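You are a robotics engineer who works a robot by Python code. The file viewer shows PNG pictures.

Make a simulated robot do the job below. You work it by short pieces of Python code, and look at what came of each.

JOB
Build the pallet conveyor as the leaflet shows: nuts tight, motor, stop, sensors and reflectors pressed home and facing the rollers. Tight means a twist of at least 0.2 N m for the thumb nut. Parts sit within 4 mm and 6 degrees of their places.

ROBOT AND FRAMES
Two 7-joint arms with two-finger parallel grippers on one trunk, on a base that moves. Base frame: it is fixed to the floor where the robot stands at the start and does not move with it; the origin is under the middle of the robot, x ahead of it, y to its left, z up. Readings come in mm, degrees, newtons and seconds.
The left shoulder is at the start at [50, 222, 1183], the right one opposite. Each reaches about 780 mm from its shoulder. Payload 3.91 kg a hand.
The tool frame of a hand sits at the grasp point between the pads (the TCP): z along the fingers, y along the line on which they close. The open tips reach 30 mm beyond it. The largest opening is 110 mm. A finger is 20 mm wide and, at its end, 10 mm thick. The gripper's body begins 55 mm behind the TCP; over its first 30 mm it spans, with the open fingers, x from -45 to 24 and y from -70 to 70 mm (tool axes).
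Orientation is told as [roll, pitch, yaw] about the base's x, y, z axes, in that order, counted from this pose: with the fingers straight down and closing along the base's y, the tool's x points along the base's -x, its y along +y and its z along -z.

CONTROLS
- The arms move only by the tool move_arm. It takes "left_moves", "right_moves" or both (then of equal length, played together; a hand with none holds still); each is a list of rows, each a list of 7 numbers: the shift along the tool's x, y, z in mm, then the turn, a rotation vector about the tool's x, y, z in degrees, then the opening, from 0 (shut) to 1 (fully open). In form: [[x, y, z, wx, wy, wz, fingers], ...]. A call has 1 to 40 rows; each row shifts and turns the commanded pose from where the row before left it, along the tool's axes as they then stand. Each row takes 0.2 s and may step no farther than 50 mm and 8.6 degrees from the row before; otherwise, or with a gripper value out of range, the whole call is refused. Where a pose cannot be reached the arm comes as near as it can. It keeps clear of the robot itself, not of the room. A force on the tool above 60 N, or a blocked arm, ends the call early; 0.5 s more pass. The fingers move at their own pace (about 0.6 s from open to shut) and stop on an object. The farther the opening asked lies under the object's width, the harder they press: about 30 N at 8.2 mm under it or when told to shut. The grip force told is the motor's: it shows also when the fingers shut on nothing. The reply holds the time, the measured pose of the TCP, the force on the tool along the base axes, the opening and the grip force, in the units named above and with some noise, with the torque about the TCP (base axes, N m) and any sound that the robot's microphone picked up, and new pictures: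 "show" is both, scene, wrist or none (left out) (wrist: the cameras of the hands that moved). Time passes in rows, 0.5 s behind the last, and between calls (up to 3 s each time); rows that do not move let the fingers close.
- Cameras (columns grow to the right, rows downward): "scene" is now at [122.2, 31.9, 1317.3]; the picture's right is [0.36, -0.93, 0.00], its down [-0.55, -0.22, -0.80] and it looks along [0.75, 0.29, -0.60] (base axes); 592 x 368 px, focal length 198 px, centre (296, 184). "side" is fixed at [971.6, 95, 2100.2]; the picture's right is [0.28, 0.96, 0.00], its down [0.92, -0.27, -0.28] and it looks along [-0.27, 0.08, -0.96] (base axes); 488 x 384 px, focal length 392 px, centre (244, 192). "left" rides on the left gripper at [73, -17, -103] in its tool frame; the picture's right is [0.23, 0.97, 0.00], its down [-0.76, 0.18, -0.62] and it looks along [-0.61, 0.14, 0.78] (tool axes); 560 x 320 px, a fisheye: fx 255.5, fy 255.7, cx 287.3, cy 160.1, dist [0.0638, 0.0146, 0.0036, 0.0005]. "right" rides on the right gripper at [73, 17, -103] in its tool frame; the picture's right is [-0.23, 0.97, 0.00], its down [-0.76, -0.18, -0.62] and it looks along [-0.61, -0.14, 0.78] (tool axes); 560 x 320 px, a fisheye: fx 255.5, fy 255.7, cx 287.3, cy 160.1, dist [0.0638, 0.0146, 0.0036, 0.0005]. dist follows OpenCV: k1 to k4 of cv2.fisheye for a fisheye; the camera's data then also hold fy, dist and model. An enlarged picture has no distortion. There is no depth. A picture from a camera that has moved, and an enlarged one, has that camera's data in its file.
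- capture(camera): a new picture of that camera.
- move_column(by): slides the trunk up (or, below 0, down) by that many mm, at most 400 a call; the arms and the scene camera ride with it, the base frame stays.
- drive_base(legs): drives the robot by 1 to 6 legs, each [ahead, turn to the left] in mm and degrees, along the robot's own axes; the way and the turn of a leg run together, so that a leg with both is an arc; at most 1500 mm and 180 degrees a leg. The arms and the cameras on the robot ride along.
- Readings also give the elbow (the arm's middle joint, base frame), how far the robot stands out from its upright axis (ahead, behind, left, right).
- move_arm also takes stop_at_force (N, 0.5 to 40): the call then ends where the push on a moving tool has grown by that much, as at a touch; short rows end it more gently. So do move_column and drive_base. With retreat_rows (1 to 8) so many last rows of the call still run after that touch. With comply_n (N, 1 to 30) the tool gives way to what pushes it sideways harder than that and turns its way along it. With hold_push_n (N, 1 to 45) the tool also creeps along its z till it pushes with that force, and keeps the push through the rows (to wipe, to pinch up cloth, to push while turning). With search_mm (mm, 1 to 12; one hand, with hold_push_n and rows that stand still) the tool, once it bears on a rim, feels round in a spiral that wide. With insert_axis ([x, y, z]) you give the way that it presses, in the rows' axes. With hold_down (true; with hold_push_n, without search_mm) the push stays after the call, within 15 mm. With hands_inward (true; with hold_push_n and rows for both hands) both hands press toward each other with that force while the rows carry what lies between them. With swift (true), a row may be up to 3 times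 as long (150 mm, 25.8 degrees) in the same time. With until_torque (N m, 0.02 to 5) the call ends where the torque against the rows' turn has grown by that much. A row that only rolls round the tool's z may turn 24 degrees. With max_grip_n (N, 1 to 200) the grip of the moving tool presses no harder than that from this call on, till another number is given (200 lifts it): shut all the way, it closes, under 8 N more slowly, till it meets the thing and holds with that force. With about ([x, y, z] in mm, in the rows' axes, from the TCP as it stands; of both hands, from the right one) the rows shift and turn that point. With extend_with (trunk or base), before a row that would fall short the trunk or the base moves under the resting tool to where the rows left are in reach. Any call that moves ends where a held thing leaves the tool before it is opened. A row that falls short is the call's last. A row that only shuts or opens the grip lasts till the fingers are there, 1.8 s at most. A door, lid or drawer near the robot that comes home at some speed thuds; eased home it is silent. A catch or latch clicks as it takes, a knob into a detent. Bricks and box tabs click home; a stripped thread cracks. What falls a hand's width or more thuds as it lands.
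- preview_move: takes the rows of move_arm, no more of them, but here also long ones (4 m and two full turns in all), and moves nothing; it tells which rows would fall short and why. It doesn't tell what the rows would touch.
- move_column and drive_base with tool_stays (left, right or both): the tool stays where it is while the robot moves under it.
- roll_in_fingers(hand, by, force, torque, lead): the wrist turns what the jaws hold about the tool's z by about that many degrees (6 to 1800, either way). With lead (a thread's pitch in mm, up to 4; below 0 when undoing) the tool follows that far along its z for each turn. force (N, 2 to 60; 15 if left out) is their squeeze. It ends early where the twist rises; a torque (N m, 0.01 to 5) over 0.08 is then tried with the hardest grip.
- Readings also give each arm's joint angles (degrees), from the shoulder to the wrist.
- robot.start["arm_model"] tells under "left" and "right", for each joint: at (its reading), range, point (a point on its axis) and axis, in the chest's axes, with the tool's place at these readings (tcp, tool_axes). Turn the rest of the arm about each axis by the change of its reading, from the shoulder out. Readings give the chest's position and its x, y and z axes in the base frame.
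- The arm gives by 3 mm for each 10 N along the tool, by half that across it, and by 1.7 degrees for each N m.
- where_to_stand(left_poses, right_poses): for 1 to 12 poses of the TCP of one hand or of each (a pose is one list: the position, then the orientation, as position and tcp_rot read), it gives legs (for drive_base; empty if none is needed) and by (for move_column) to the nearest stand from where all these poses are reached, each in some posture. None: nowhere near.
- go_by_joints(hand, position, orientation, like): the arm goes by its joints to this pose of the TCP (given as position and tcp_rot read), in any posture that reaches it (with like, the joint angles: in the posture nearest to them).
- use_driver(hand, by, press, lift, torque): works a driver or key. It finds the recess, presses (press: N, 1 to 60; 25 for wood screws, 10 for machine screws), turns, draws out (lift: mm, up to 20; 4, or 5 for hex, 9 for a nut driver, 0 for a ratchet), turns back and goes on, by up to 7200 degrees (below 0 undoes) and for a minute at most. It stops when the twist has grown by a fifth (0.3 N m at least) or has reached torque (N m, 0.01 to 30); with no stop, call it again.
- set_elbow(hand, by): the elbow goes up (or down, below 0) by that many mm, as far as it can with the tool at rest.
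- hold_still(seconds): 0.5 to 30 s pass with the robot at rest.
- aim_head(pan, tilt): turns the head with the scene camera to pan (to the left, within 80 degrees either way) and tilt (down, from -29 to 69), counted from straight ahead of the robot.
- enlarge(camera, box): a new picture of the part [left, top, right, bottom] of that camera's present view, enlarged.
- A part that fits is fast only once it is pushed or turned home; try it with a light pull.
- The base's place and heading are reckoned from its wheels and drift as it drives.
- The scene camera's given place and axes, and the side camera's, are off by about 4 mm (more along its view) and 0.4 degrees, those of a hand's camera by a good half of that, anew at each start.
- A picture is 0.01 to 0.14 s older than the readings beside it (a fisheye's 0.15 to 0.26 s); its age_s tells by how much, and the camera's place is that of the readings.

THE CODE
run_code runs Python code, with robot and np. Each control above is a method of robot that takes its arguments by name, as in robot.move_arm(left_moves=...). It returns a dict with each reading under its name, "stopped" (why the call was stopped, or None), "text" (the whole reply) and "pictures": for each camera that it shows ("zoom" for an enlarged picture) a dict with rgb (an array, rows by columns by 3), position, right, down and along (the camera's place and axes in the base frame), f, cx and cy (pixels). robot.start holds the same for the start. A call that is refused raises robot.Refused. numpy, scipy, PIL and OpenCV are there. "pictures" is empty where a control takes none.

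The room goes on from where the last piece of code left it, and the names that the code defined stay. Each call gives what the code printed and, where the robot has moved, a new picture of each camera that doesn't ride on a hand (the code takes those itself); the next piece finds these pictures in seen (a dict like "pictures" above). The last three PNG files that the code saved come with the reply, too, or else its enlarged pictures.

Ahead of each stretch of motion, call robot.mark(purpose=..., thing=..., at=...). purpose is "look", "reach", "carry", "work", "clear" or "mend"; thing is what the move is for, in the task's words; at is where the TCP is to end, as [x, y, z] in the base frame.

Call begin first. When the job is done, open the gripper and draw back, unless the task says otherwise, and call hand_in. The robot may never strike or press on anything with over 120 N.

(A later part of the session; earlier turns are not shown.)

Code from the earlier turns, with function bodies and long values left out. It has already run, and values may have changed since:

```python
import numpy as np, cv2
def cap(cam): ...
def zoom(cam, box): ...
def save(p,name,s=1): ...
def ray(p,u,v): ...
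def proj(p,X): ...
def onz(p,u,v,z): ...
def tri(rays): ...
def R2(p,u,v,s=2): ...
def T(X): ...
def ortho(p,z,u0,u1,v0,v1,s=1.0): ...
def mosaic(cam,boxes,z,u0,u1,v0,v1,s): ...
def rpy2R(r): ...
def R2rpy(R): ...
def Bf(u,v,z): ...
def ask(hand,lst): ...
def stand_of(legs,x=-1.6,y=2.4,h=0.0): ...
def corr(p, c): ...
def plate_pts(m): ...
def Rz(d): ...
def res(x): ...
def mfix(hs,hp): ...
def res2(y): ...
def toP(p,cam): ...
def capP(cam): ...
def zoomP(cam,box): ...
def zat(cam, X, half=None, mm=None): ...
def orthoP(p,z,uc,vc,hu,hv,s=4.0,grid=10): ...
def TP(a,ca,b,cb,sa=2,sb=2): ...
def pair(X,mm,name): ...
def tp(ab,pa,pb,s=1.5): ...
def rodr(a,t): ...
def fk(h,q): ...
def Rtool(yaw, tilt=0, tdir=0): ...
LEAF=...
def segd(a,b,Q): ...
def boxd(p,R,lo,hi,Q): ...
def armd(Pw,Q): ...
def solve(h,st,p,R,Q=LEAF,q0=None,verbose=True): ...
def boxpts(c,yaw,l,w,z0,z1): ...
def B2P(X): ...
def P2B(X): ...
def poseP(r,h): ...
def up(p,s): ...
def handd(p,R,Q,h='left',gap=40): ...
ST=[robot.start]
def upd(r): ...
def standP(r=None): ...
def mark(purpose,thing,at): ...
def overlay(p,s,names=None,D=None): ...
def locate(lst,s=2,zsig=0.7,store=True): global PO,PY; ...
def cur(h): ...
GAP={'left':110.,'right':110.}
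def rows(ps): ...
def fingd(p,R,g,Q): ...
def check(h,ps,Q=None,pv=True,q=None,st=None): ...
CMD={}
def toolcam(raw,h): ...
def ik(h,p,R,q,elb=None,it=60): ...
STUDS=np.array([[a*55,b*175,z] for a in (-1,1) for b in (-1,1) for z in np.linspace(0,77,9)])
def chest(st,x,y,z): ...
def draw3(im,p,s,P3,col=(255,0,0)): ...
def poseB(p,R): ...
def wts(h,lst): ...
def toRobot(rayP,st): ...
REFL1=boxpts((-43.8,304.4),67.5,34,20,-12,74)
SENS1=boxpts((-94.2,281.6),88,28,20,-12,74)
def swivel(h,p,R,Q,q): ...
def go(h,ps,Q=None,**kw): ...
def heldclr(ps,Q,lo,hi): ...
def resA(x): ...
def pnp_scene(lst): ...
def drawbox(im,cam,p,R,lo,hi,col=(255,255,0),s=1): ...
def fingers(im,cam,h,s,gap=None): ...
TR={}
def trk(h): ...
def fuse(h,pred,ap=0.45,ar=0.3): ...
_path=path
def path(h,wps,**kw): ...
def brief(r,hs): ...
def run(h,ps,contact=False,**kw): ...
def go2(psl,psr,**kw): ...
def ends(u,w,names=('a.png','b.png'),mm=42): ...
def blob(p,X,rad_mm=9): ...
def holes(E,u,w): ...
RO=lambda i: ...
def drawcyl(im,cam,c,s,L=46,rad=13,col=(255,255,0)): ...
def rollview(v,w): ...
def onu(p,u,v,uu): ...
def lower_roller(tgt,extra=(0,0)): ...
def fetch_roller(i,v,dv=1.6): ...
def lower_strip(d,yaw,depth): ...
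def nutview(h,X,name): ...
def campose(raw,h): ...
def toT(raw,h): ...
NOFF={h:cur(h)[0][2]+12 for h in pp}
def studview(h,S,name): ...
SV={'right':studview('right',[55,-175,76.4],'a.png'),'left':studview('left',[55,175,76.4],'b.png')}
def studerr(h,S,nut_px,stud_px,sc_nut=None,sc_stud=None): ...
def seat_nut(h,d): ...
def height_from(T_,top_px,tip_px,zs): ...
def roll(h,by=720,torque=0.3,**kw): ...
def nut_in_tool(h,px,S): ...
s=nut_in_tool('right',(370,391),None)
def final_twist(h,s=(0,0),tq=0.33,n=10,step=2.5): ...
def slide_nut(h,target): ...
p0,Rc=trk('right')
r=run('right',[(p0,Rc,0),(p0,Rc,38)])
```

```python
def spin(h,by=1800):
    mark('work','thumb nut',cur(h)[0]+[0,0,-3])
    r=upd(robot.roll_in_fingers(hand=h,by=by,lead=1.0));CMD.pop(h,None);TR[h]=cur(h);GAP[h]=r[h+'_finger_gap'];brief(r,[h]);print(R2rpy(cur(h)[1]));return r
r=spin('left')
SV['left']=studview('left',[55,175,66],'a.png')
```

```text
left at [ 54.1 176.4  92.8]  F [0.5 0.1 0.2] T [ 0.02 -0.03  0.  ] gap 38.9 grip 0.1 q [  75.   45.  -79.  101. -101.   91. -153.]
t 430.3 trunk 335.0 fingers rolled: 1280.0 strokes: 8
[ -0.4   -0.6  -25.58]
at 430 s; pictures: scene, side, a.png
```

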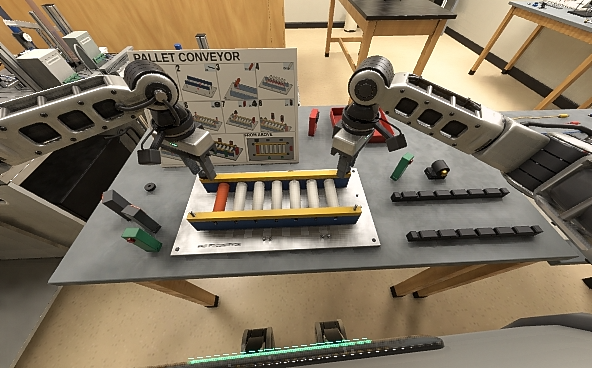

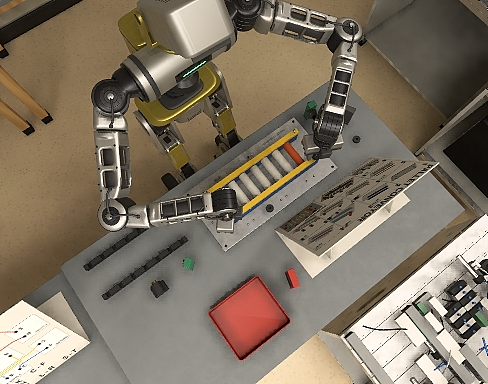

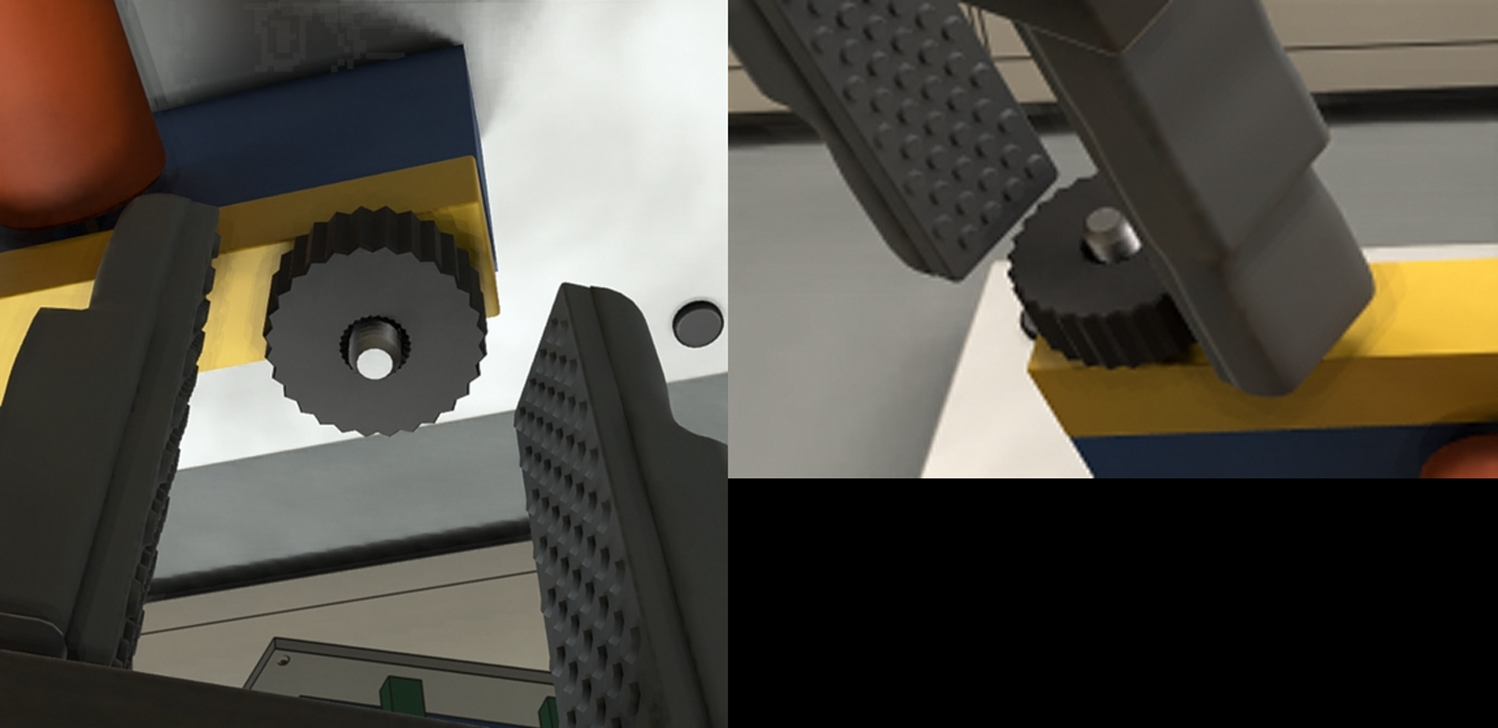

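```python
import inspect
a=capP('scene');b=capP('side');save(a,'a.png',2);save(b,'b.png',2.5)
print(ST[0]['text'] if 'text' in ST[0] else ST[0].keys())
print(standP(),cur('left'),cur('right'))
```

```text
time: 430.3
left_position: [575.4, 465.9, 955.9]
left_tcp_rot: [-0.4, -0.6, -1.7]
left_ft_force: [0.4, 0.3, 0.2]
left_mean force: [0.07, -0.34, -0.07]
left_torque: [0.03, -0.02, 0.0]
left_finger_gap: 38.9
left_finger_force: 0.1
left_joint angles: [74.9, 44.6, -79.4, 100.6, -100.6, 91.0, -153.2]
left_elbow: [310.7, 586.2, 1141.0]
right_position: [717.4, 146.3, 955.7]
right_tcp_rot: [-0.1, 0.3, 73.8]
right_ft_force: [-0.1, 0.8, -0.9]
right_mean force: [-0.25, 0.01, -0.08]
right_torque: [0.02, -0.02, 0.01]
right_finger_gap: 38.7
right_finger_force: 0.1
right_joint angles: [62.5, 37.5, -64.1, 102.8, 70.4, -102.6, 10.9]
right_elbow: [672.4, -131.0, 1089.8]
trunk travel left (down, up): [-439.0, 43.0]
robot x, y, heading: [260.3, 97.1, 26.2]
stands out: [499.0, 293.0, 483.0, 459.0]
chest position: [254.0, 93.9, 1198.5]
chest axes: [[0.8957, 0.4446, 0.0], [-0.4446, 0.8957, 0.0], [0.0, 0.0, 1.0]]
head pan, tilt: [-5.0, 52.0]
stops so far: 1
fingers rolled: 1280.0
strokes: 8
[-383.28  -33.34    2.32  335.35] (array([ 54.13, 176.36,  92.75]), array([[-0.9 ,  0.43,  0.01],
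       [ 0.43,  0.9 , -0.01],
       [-0.01, -0.01, -1.  ]])) (array([  54.61, -173.37,   92.55]), array([[-0.64, -0.77, -0.  ],
       [-0.77,  0.64, -0.01],
       [ 0.01, -0.  , -1.  ]]))
at 430 s; pictures: a.png, b.png
```

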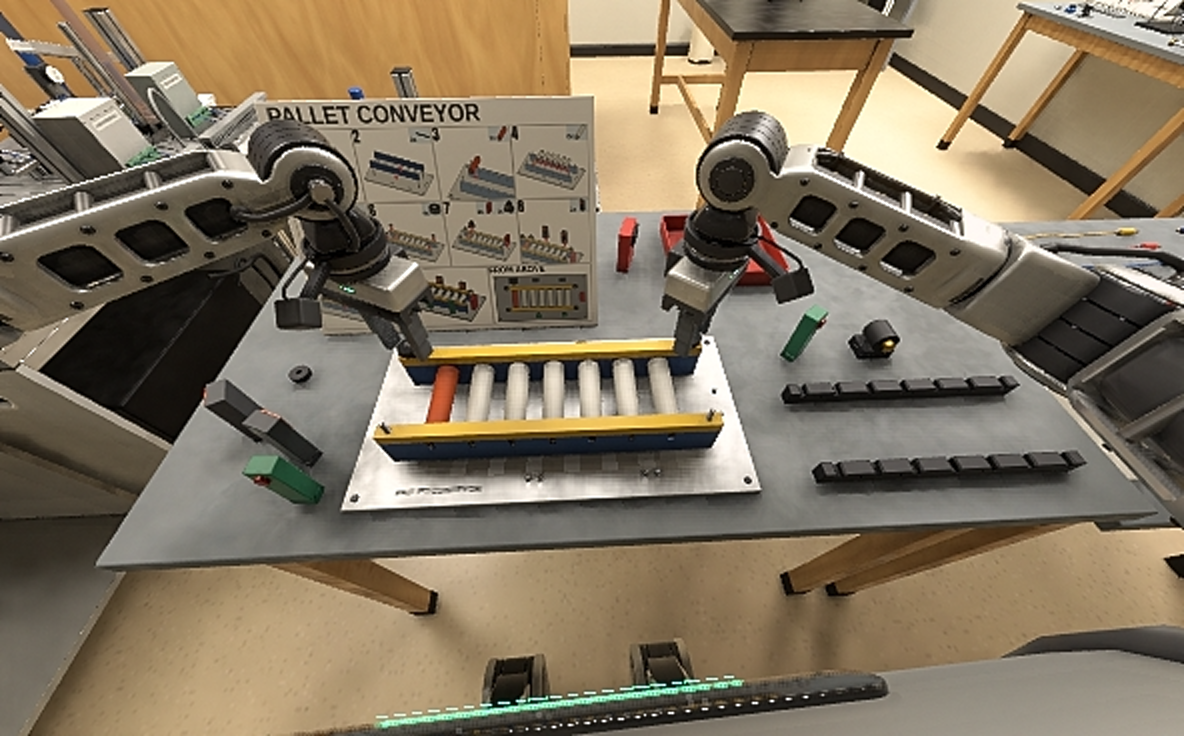

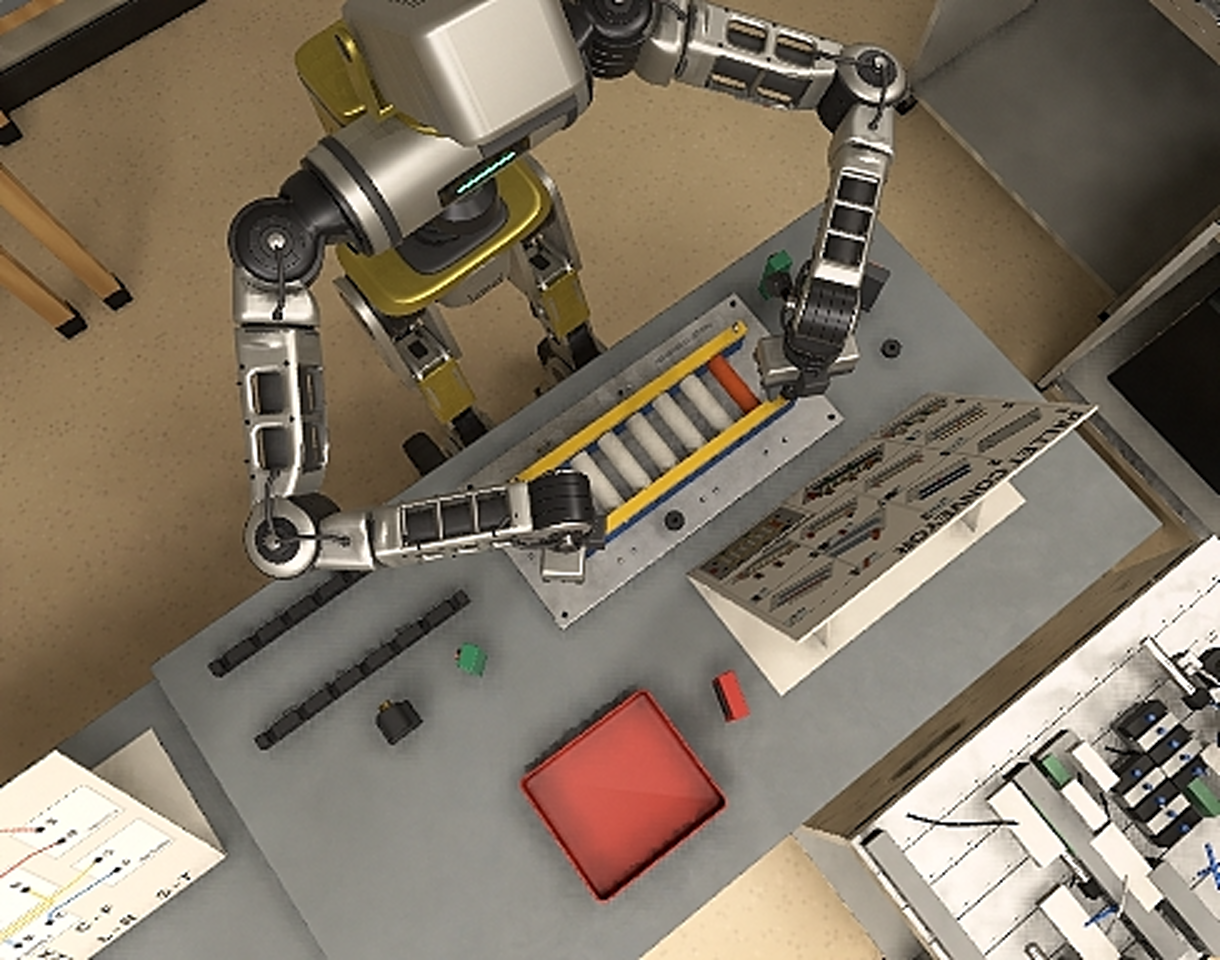

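```python
mark('work','thumb nut',cur('left')[0]+[0,0,-0.5])
r=roll('left',by=720,torque=0.3)
print(r['text'][-500:])
```

```text
left at [ 53.1 177.8  92.2]  F [ 0.2 -0.4 -0.8] T [-0.01  0.01 -0.01] gap 39.6 grip 0.0 q [  71.   44.  -74.  101. -103.   94.  -91.]
t 463.1 trunk 335.0 fingers rolled: 286.0 strokes: 4 stopped: it turns too hard, or the strokes slip, at about 0.26 N m
[-0.8   0.1  37.22] it turns too hard, or the strokes slip, at about 0.26 N m
orce: 0.1
right_joint angles: [62.5, 37.5, -64.1, 102.8, 70.4, -102.6, 10.9]
right_elbow: [672.4, -131.0, 1089.8]
trunk travel left (down, up): [-439.0, 43.0]
robot x, y, heading: [260.3, 97.1, 26.2]
stands out: [503.0, 293.0, 483.0, 459.0]
chest position: [254.0, 93.9, 1198.5]
chest axes: [[0.8957, 0.4446, 0.0], [-0.4446, 0.8957, 0.0], [0.0, 0.0, 1.0]]
head pan, tilt: [-5.0, 52.0]
stops so far: 1
fingers rolled: 286.0
strokes: 4
stopped: it turns too hard, or the strokes slip, at about 0.26 N m
at 463 s; pictures: scene, side
```

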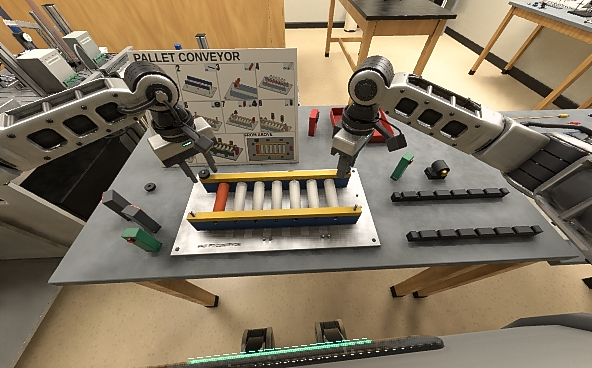

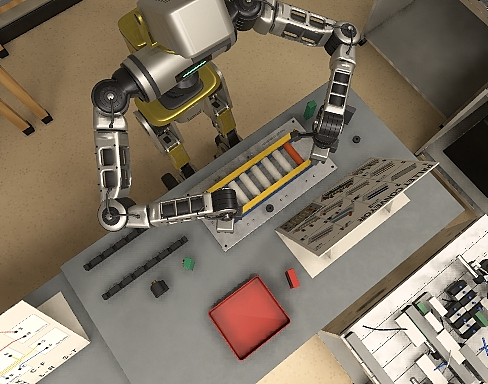

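```python
z=nutview('left',[55,175,73.2],'a.png')
print(cur('left')[0])
ab=pair([55,175,70],30,'b.png')
```

```text
[ 53.12 177.79  92.15]
at 463 s; pictures: a.png, b.png
```

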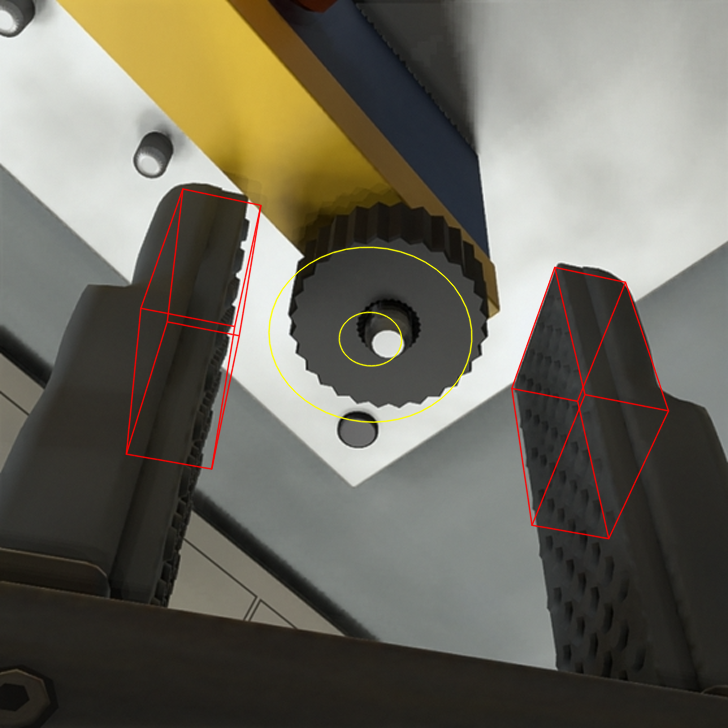

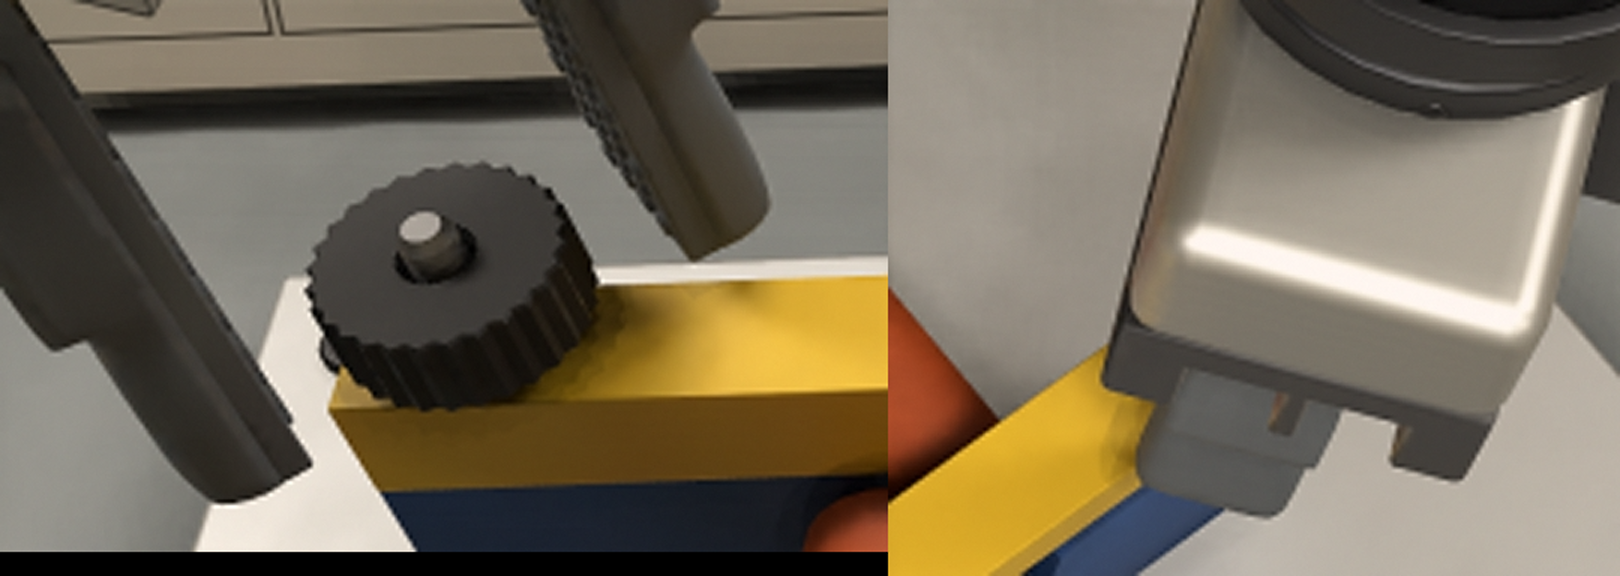

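```python
T_=toT(z['raw'],'left');n=onz(T_,388/1.3,323/1.3,cur('left')[0][2]-73.2);print(n)
s=np.clip(n[:2],-1.5,1.5)*[0,1]
mark('work','thumb nut',cur('left')[0])
r=final_twist('left',s=s,tq=0.33,n=12)
```

```text
[ 2.33 -0.56 18.95]
left at [ 53.2 177.7  92.1]  F [-0.8  0.9 -0.6] T [0.02 0.08 0.01] gap 24.3 grip 30.1 q [  71.   44.  -74.  100. -103.   94.  -91.]
t 463.8 trunk 335.0
left at [ 53.4 177.8  92.1]  F [-1.6  2.6  0.3] T [0.01 0.05 0.33] gap 24.3 grip 29.4 q [  72.   44.  -76.  100. -102.   93. -120.]
t 468.1 trunk 335.0
yaw 37.22371808434371 -> 8.023718084343702
at 468 s; pictures: scene, side
```

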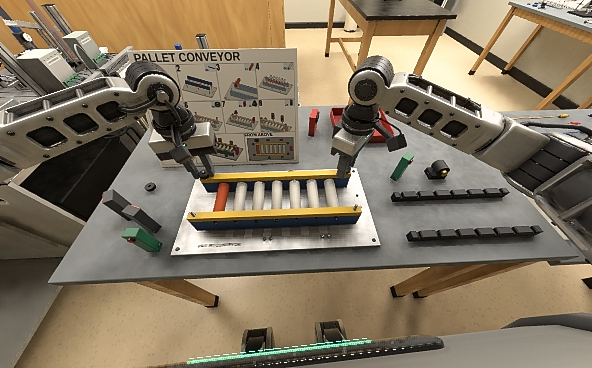

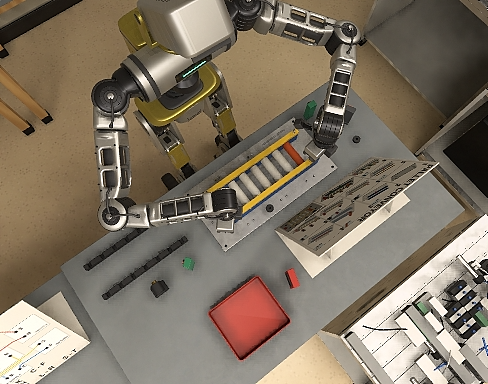

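```python
ab=pair([92,-35,14],35,'a.png');ab2=pair([77.3,354.7,2],35,'b.png')
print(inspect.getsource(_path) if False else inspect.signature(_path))
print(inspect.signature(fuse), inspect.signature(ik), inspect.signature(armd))
```

```text
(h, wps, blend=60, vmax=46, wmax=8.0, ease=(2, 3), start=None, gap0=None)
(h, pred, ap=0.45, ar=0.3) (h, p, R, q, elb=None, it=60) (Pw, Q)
at 468 s; pictures: a.png, b.png
```

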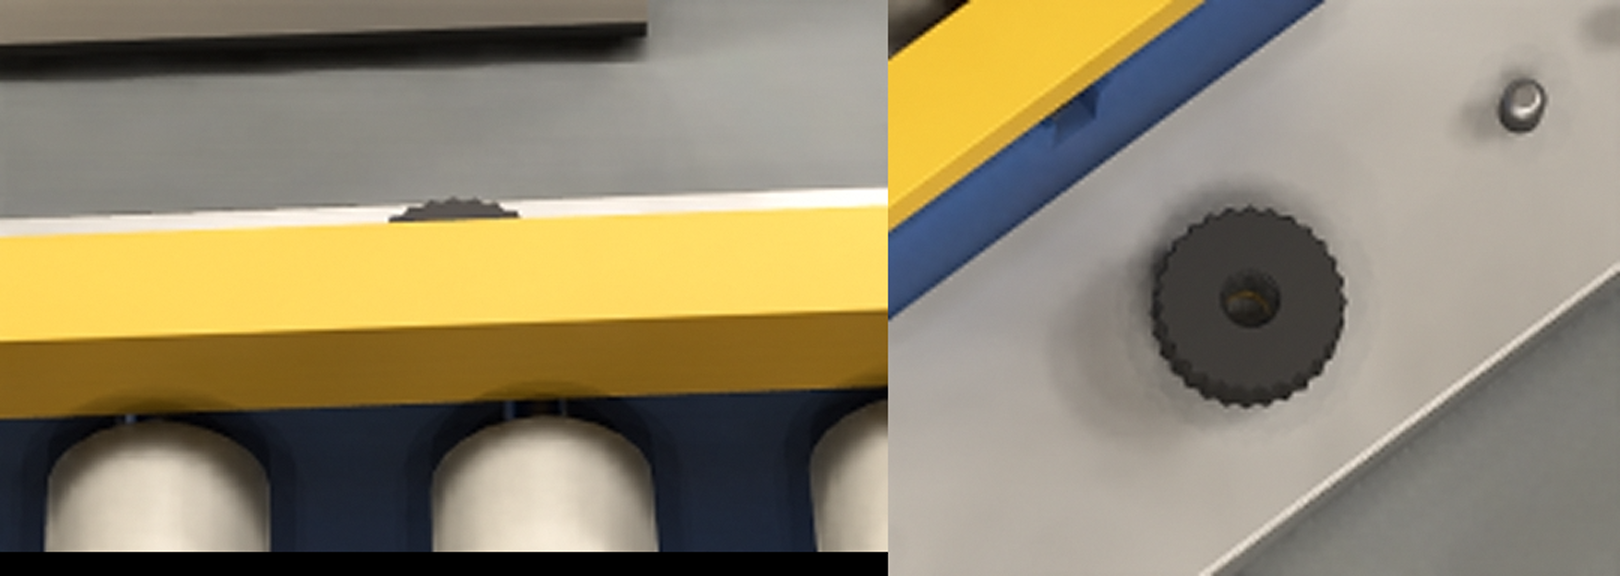

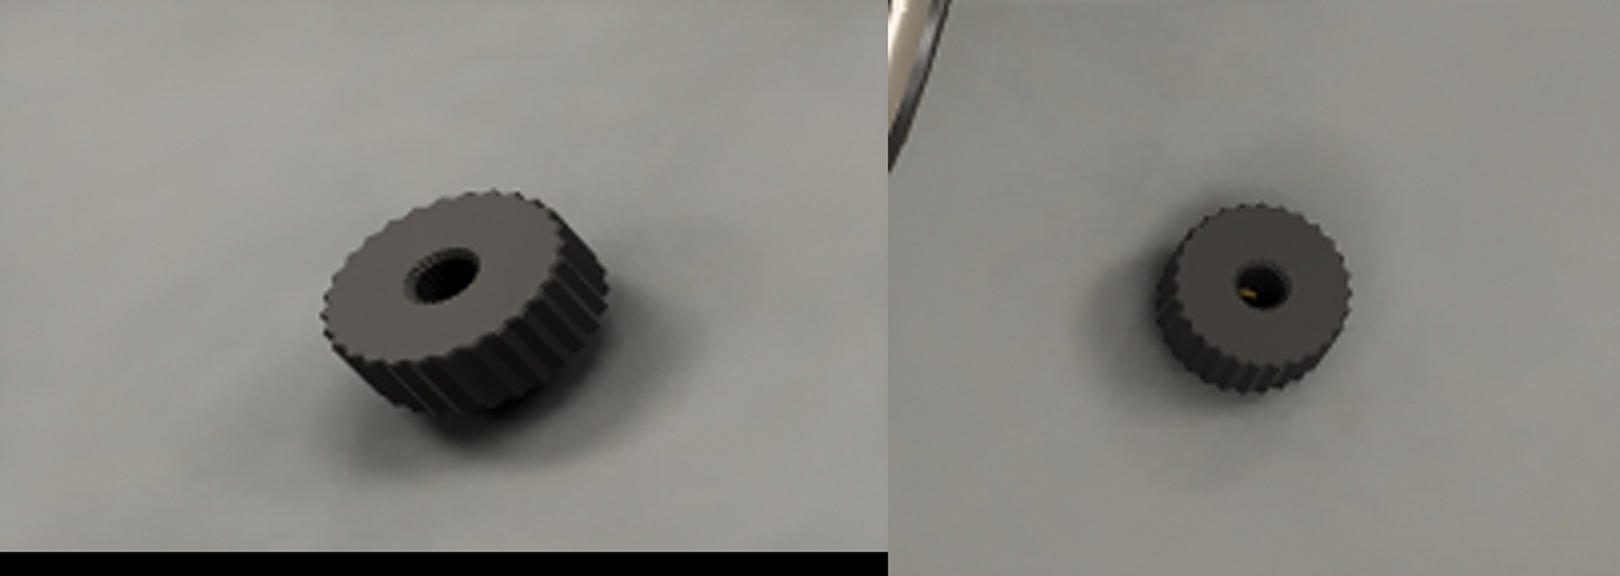

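```python
NF=onz(ab[1],1250/1.5-592,298/1.5,14.2);NL,e=tp(ab2,(442,276),(1263,285));print(NF,NL,e)
Qall=np.vstack([LEAF,STUDS,SENS1,REFL1,boxpts((-6,372),25,34,20,-12,74)])
pl,Rl=trk('left');pr,Rr=trk('right')
psl=path('left',[(pl,Rl,40),(pl+[0,0,50],Rl,44),(np.r_[70,300,135],Rtool(110),48),(np.r_[NL[:2],95],Rtool(140),48),(np.r_[NL[:2],50],Rtool(140),48)],blend=40,gap0=40)
psl=[(pl,Rl,0),(pl,Rl,40),(pl,Rl,40)]+psl[1:]
psr=path('right',[(pr+[0,0,48],Rr,44),(np.r_[90,-50,128],Rtool(8),48),(np.r_[NF[:2],95],Rtool(0),48),(np.r_[NF[:2],62],Rtool(0),48)],blend=40,gap0=40)
check('left',psl,Qall);check('right',psr,Qall)
print([ (p.round(0).tolist(),round(g)) for p,R,g in psl])
```

```text
[ 92.73 -36.69  14.2 ] [ 77.33 354.89   2.02] 0.2
left 23 rows; ik err 0.0; clr arm 123@22 hand 35@22 fing 17@0 q end [  64.   59.  -70.   84. -103.   86.  -19.] elbow [-197.  442.  266.] q7 rng -119.0 -18.0
every row is in reach
right 11 rows; ik err 0.0; clr arm 106@10 hand 79@10 fing 19@0 q end [  63.   11.  -67.   79.   60. -101.   62.] elbow [ -56. -281.  209.] q7 rng 12.0 63.0
every row is in reach
[([53.0, 178.0, 92.0], 0), ([53.0, 178.0, 92.0], 40), ([53.0, 178.0, 92.0], 40), ([53.0, 178.0, 107.0], 41), ([54.0, 181.0, 129.0], 43), ([55.0, 190.0, 137.0], 44), ([56.0, 200.0, 139.0], 45), ([58.0, 209.0, 140.0], 45), ([59.0, 218.0, 140.0], 45), ([60.0, 227.0, 139.0], 46), ([61.0, 236.0, 139.0], 46), ([63.0, 245.0, 138.0], 46), ([64.0, 255.0, 138.0], 47), ([65.0, 264.0, 137.0], 47), ([66.0, 273.0, 136.0], 47), ([68.0, 283.0, 134.0], 47), ([69.0, 293.0, 132.0], 48), ([71.0, 304.0, 128.0], 48), ([72.0, 316.0, 122.0], 48), ([74.0, 329.0, 114.0], 48), ([76.0, 343.0, 101.0], 48), ([77.0, 353.0, 83.0], 48), ([77.0, 355.0, 61.0], 48), ([77.0, 355.0, 50.0], 48)]
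at 468 s; pictures: scene, side
```

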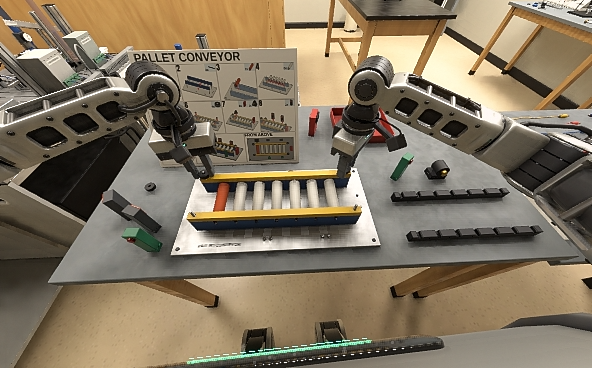

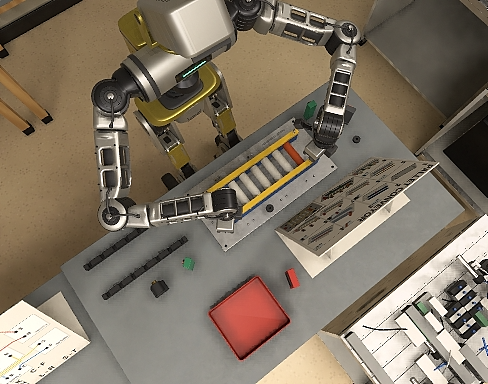

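```python
psr=path('right',[(pr+[0,0,48],Rr,44),(np.r_[90,-50,128],Rtool(8),48),(np.r_[NF[:2],95],Rtool(0),48),(np.r_[NF[:2],62],Rtool(0),48)],blend=40,gap0=40,vmax=22)
psr=[psr[0]]*3+psr[1:]
print(len(psr),len(psl))
mark('reach','thumb nut',np.r_[NL[:2],50])
go2(psl,psr)
zl=nutview('left',NL,'a.png');zr=nutview('right',NF,'b.png')
```

```text
16 24
left at [ 80.5 353.5  48.3]  err [ 3.1 -1.4 -1.7] [-0.27 -0.16 -1.08] F [ 0.2  0.9 -0.1] T [ 0.02 -0.02 -0.03] gap 47.9 grip 0.2 q [  63.   56.  -68.   82. -104.   86.  -21.]
right at [ 92.2 -37.3  62.6]  err [-0.5 -0.6  0.6] [-0.2   0.2  -0.48] F [ 0.1  0.3 -0.5] T [0.01 0.05 0.01] gap 46.7 grip 0.0 q [ 69.  12. -75.  77.  68. -95.  64.]
t 473.3 trunk 336.0
at 473 s; pictures: scene, side, a.png, b.png
```

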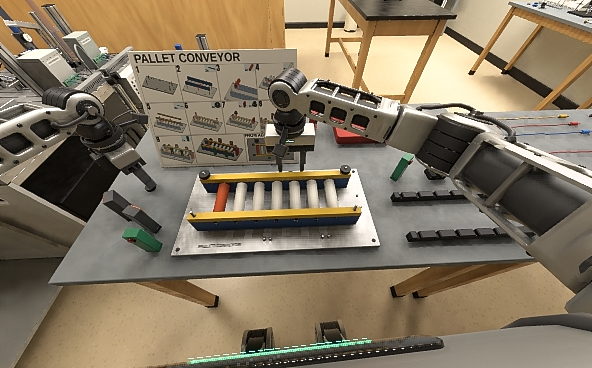

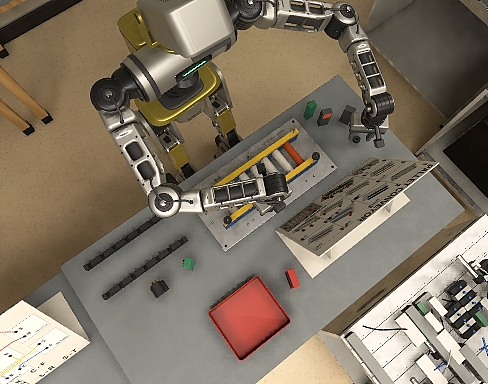

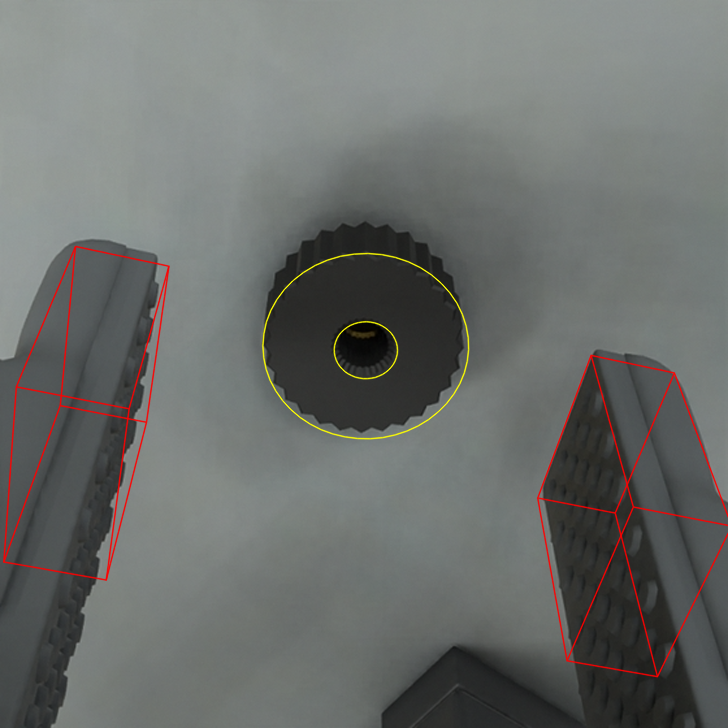

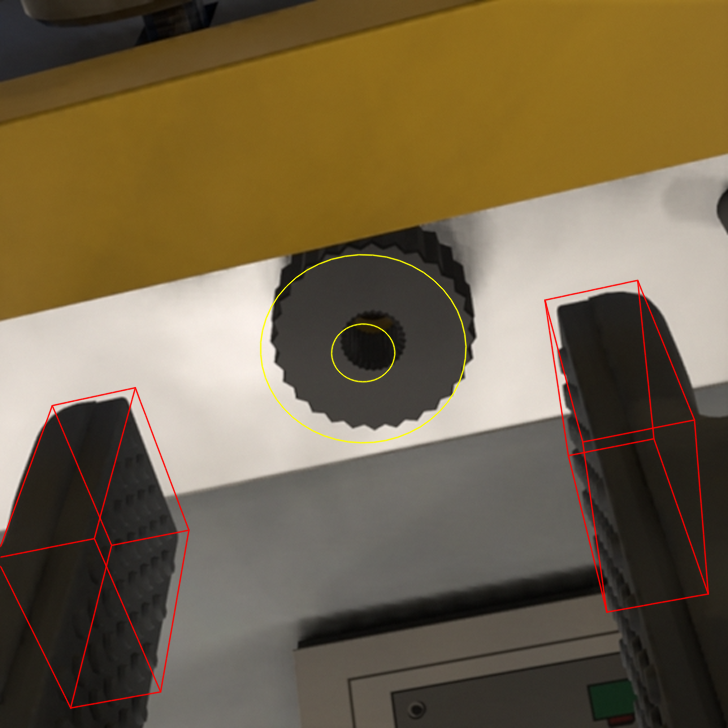

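```python
def nutin(h,z,px,w):
    m,Rm=cur(h);T_=toT(z['raw'],h);n=onz(T_,px[0]/1.3,px[1]/1.3,m[2]-w);X=m+Rm@n;print(h,'tool',n,'reading target',X,'TR',trk(h)[0]);return X
XL=nutin('left',zl,(364,347),2.2);XF=nutin('right',zr,(373,340),14.2)
# size check for the height
for h,z_,a,b,w in (('left',zl,(264,330),(465,360),2.2),('right',zr,(272,345),(476,332),14.2)):
    T_=toT(z_['raw'],h);d=cur(h)[0][2]-w;print(np.linalg.norm(onz(T_,a[0]/1.3,a[1]/1.3,d)-onz(T_,b[0]/1.3,b[1]/1.3,d)))
```

```text
left tool [-3.99  1.21 46.05] reading target [ 76.79 354.95   2.18] TR [ 78.74 354.24  49.21]
right tool [ 1.44  2.45 48.35] reading target [ 90.6  -35.04  14.2 ] TR [ 92.49 -36.98  62.25]
25.95439925780861
25.70194057257878
at 473 s; pictures: none, as the robot has not moved
```

```python
gl=np.r_[77.0,354.9,23.2];gr=np.r_[90.9,-35.2,35.0]
Rl=Rtool(140);Rr=Rtool(0)
psl=[trk('left')+(48,),(gl+[0,0,14],Rl,44),(gl+[0,0,4],Rl,40),(gl,Rl,38),(gl,Rl,38),(gl,Rl,0),(gl,Rl,0)]
psr=[trk('right')+(48,),(gr+[0,0,14],Rr,44),(gr+[0,0,4],Rr,40),(gr,Rr,38),(gr,Rr,38),(gr,Rr,0),(gr,Rr,0)]
mark('reach','thumb nut',gl)
go2(psl,psr)
NOFF['left']=cur('left')[0][2]+12;NOFF['right']=cur('right')[0][2];print(NOFF)
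zl=nutview('left',NL,'a.png');zr=nutview('right',NF,'b.png')
```

```text
left at [ 79.6 353.4  22.3]  err [ 2.6 -1.5 -0.9] [-0.33 -0.24 -0.58] F [ 0.2  0.2 -0.1] T [-0.03  0.01  0.02] gap 24.7 grip 29.9 q [  61.   56.  -69.   80. -105.   83.  -21.]
right at [ 90.5 -36.6  35.7]  err [-0.4 -1.4  0.7] [-0.2  -0.2  -0.48] F [-0.2 -0.6  0.4] T [-0.01  0.03  0.01] gap 24.3 grip 30.2 q [ 67.  12. -76.  76.  66. -92.  64.]
t 474.9 trunk 336.0
{'right': np.float64(35.650848192615854), 'left': np.float64(34.25084819261588)}
at 475 s; pictures: scene, side, a.png, b.png
```

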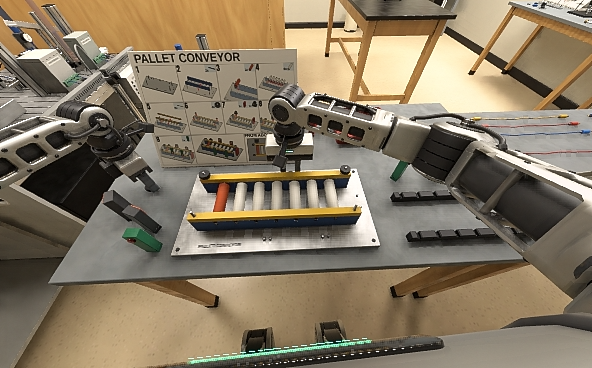

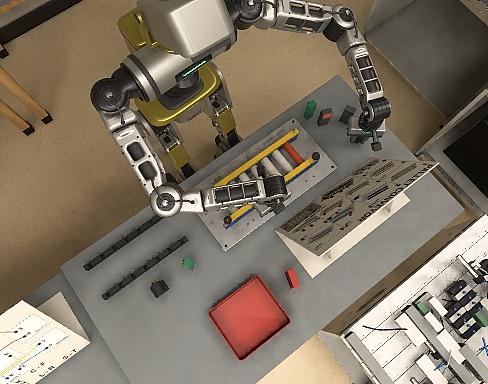

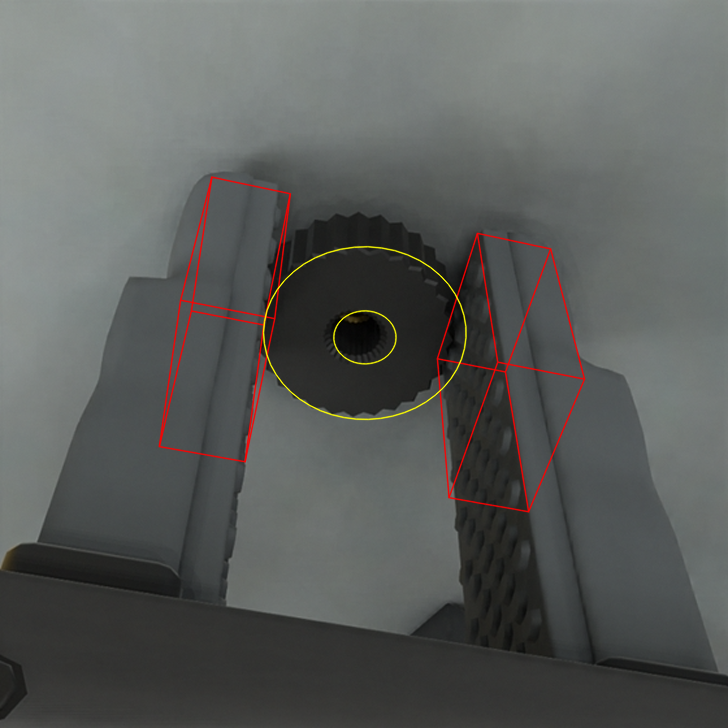

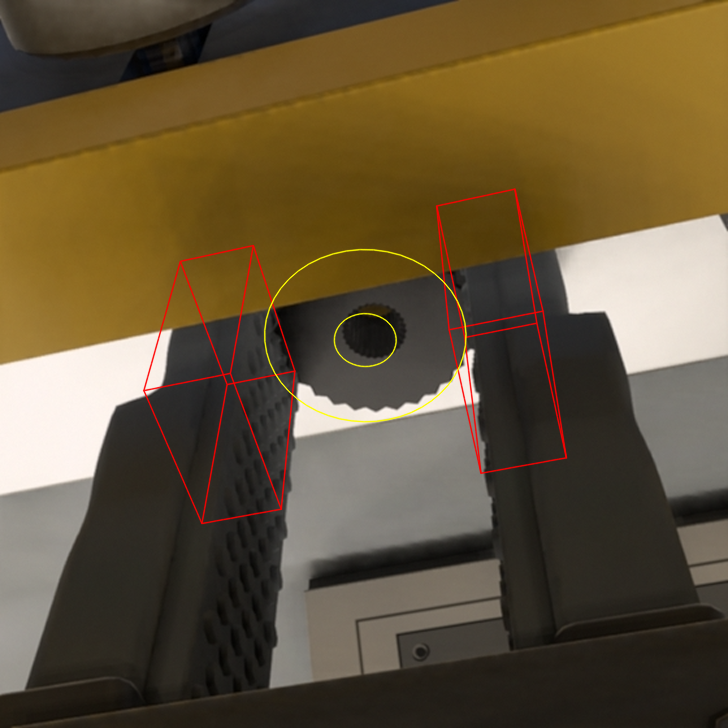

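```python
nl=onz(toT(zl['raw'],'left'),355/1.3,337/1.3,NOFF['left']-14.2);nr=onz(toT(zr['raw'],'right'),374/1.3,331/1.3,NOFF['right']-14.2);print(nl,nr)
pl,Rl=trk('left');pr,Rr=trk('right')
Rl2=Rtool(120);Rr2=Rtool(20)
hl=np.r_[-55,175,76.4+NOFF['left']+9]-np.r_[(Rl2@np.r_[nl[:2],0])[:2],0]
hr=np.r_[-55,-175,76.4+NOFF['right']+9]-np.r_[(Rr2@np.r_[nr[:2],0])[:2],0]
psl=path('left',[(np.r_[pl[:2],135],Rl,0),(hl+[0,0,22],Rl2,0),(hl,Rl2,0)],blend=45,gap0=0,vmax=36)
psr=path('right',[(np.r_[pr[:2],135],Rr,0),(hr+[0,0,20],Rr2,0),(hr,Rr2,0)],blend=35,gap0=0,vmax=32)
check('left',psl,Qall,pv=False);check('right',psr,Qall,pv=False)
print([ (p.round(0).tolist()) for p,R,g in psl]);print([ (p.round(0).tolist()) for p,R,g in psr])
print(heldclr(psl,Qall,(-16,-13,20),(13,13,35)))
```

```text
[-3.67 -0.28 20.05] [ 0.52 -0.   21.45]
left 12 rows; ik err 0.0; clr arm 109@0 hand 23@0 fing 13@11 q end [  66.   54.  -69.  128. -100.   99.    8.] elbow [-177.  429.  266.] q7 rng -19.0 9.0
right 12 rows; ik err 0.0; clr arm 110@0 hand 73@0 fing 14@11 q end [  64.   47.  -67.  130.   78. -104.   61.] elbow [-118. -449.  247.] q7 rng 61.0 68.0
[[78.0, 354.0, 23.0], [78.0, 354.0, 35.0], [78.0, 354.0, 58.0], [78.0, 354.0, 93.0], [71.0, 344.0, 125.0], [52.0, 317.0, 136.0], [31.0, 289.0, 137.0], [10.0, 260.0, 138.0], [-10.0, 231.0, 139.0], [-31.0, 203.0, 140.0], [-46.0, 181.0, 139.0], [-53.0, 172.0, 128.0], [-53.0, 172.0, 120.0]]
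[[91.0, -36.0, 35.0], [91.0, -36.0, 46.0], [91.0, -36.0, 67.0], [91.0, -36.0, 99.0], [83.0, -43.0, 128.0], [62.0, -64.0, 136.0], [39.0, -85.0, 137.0], [16.0, -107.0, 138.0], [-7.0, -129.0, 139.0], [-30.0, -151.0, 140.0], [-47.0, -168.0, 139.0], [-55.0, -175.0, 129.0], [-55.0, -175.0, 121.0]]
[47, 47, 47, 47, 47, 55, 53, 48, 55, 36, 27, 16, 8]
at 475 s; pictures: none, as the robot has not moved
```

```python
mark('carry','thumb nut',hl)
go2(psl,psr)
SV['left']=studview('left',[-55,175,76.4],'a.png');SV['right']=studview('right',[-55,-175,76.4],'b.png')
```

```text
left at [-54.9 170.9 122.6]  err [-1.5 -0.8  2.9] [-0.45 -0.02 -0.48] F [-0.4 -0.2 -0.4] T [-0.01 -0.02  0.01] gap 24.7 grip 30.7 q [ 67.  54. -69. 127. -99.  99.   7.]
right at [ -54.4 -173.   120.5]  err [ 0.1  1.8 -0.6] [ 0.28  0.1  -0.28] F [ 0.1  0.3 -0.4] T [-0.    0.02 -0.01] gap 24.3 grip 30.1 q [ 72.  48. -76. 129.  81. -98.  62.]
t 477.8 trunk 336.0
at 478 s; pictures: scene, side, a.png, b.png
```

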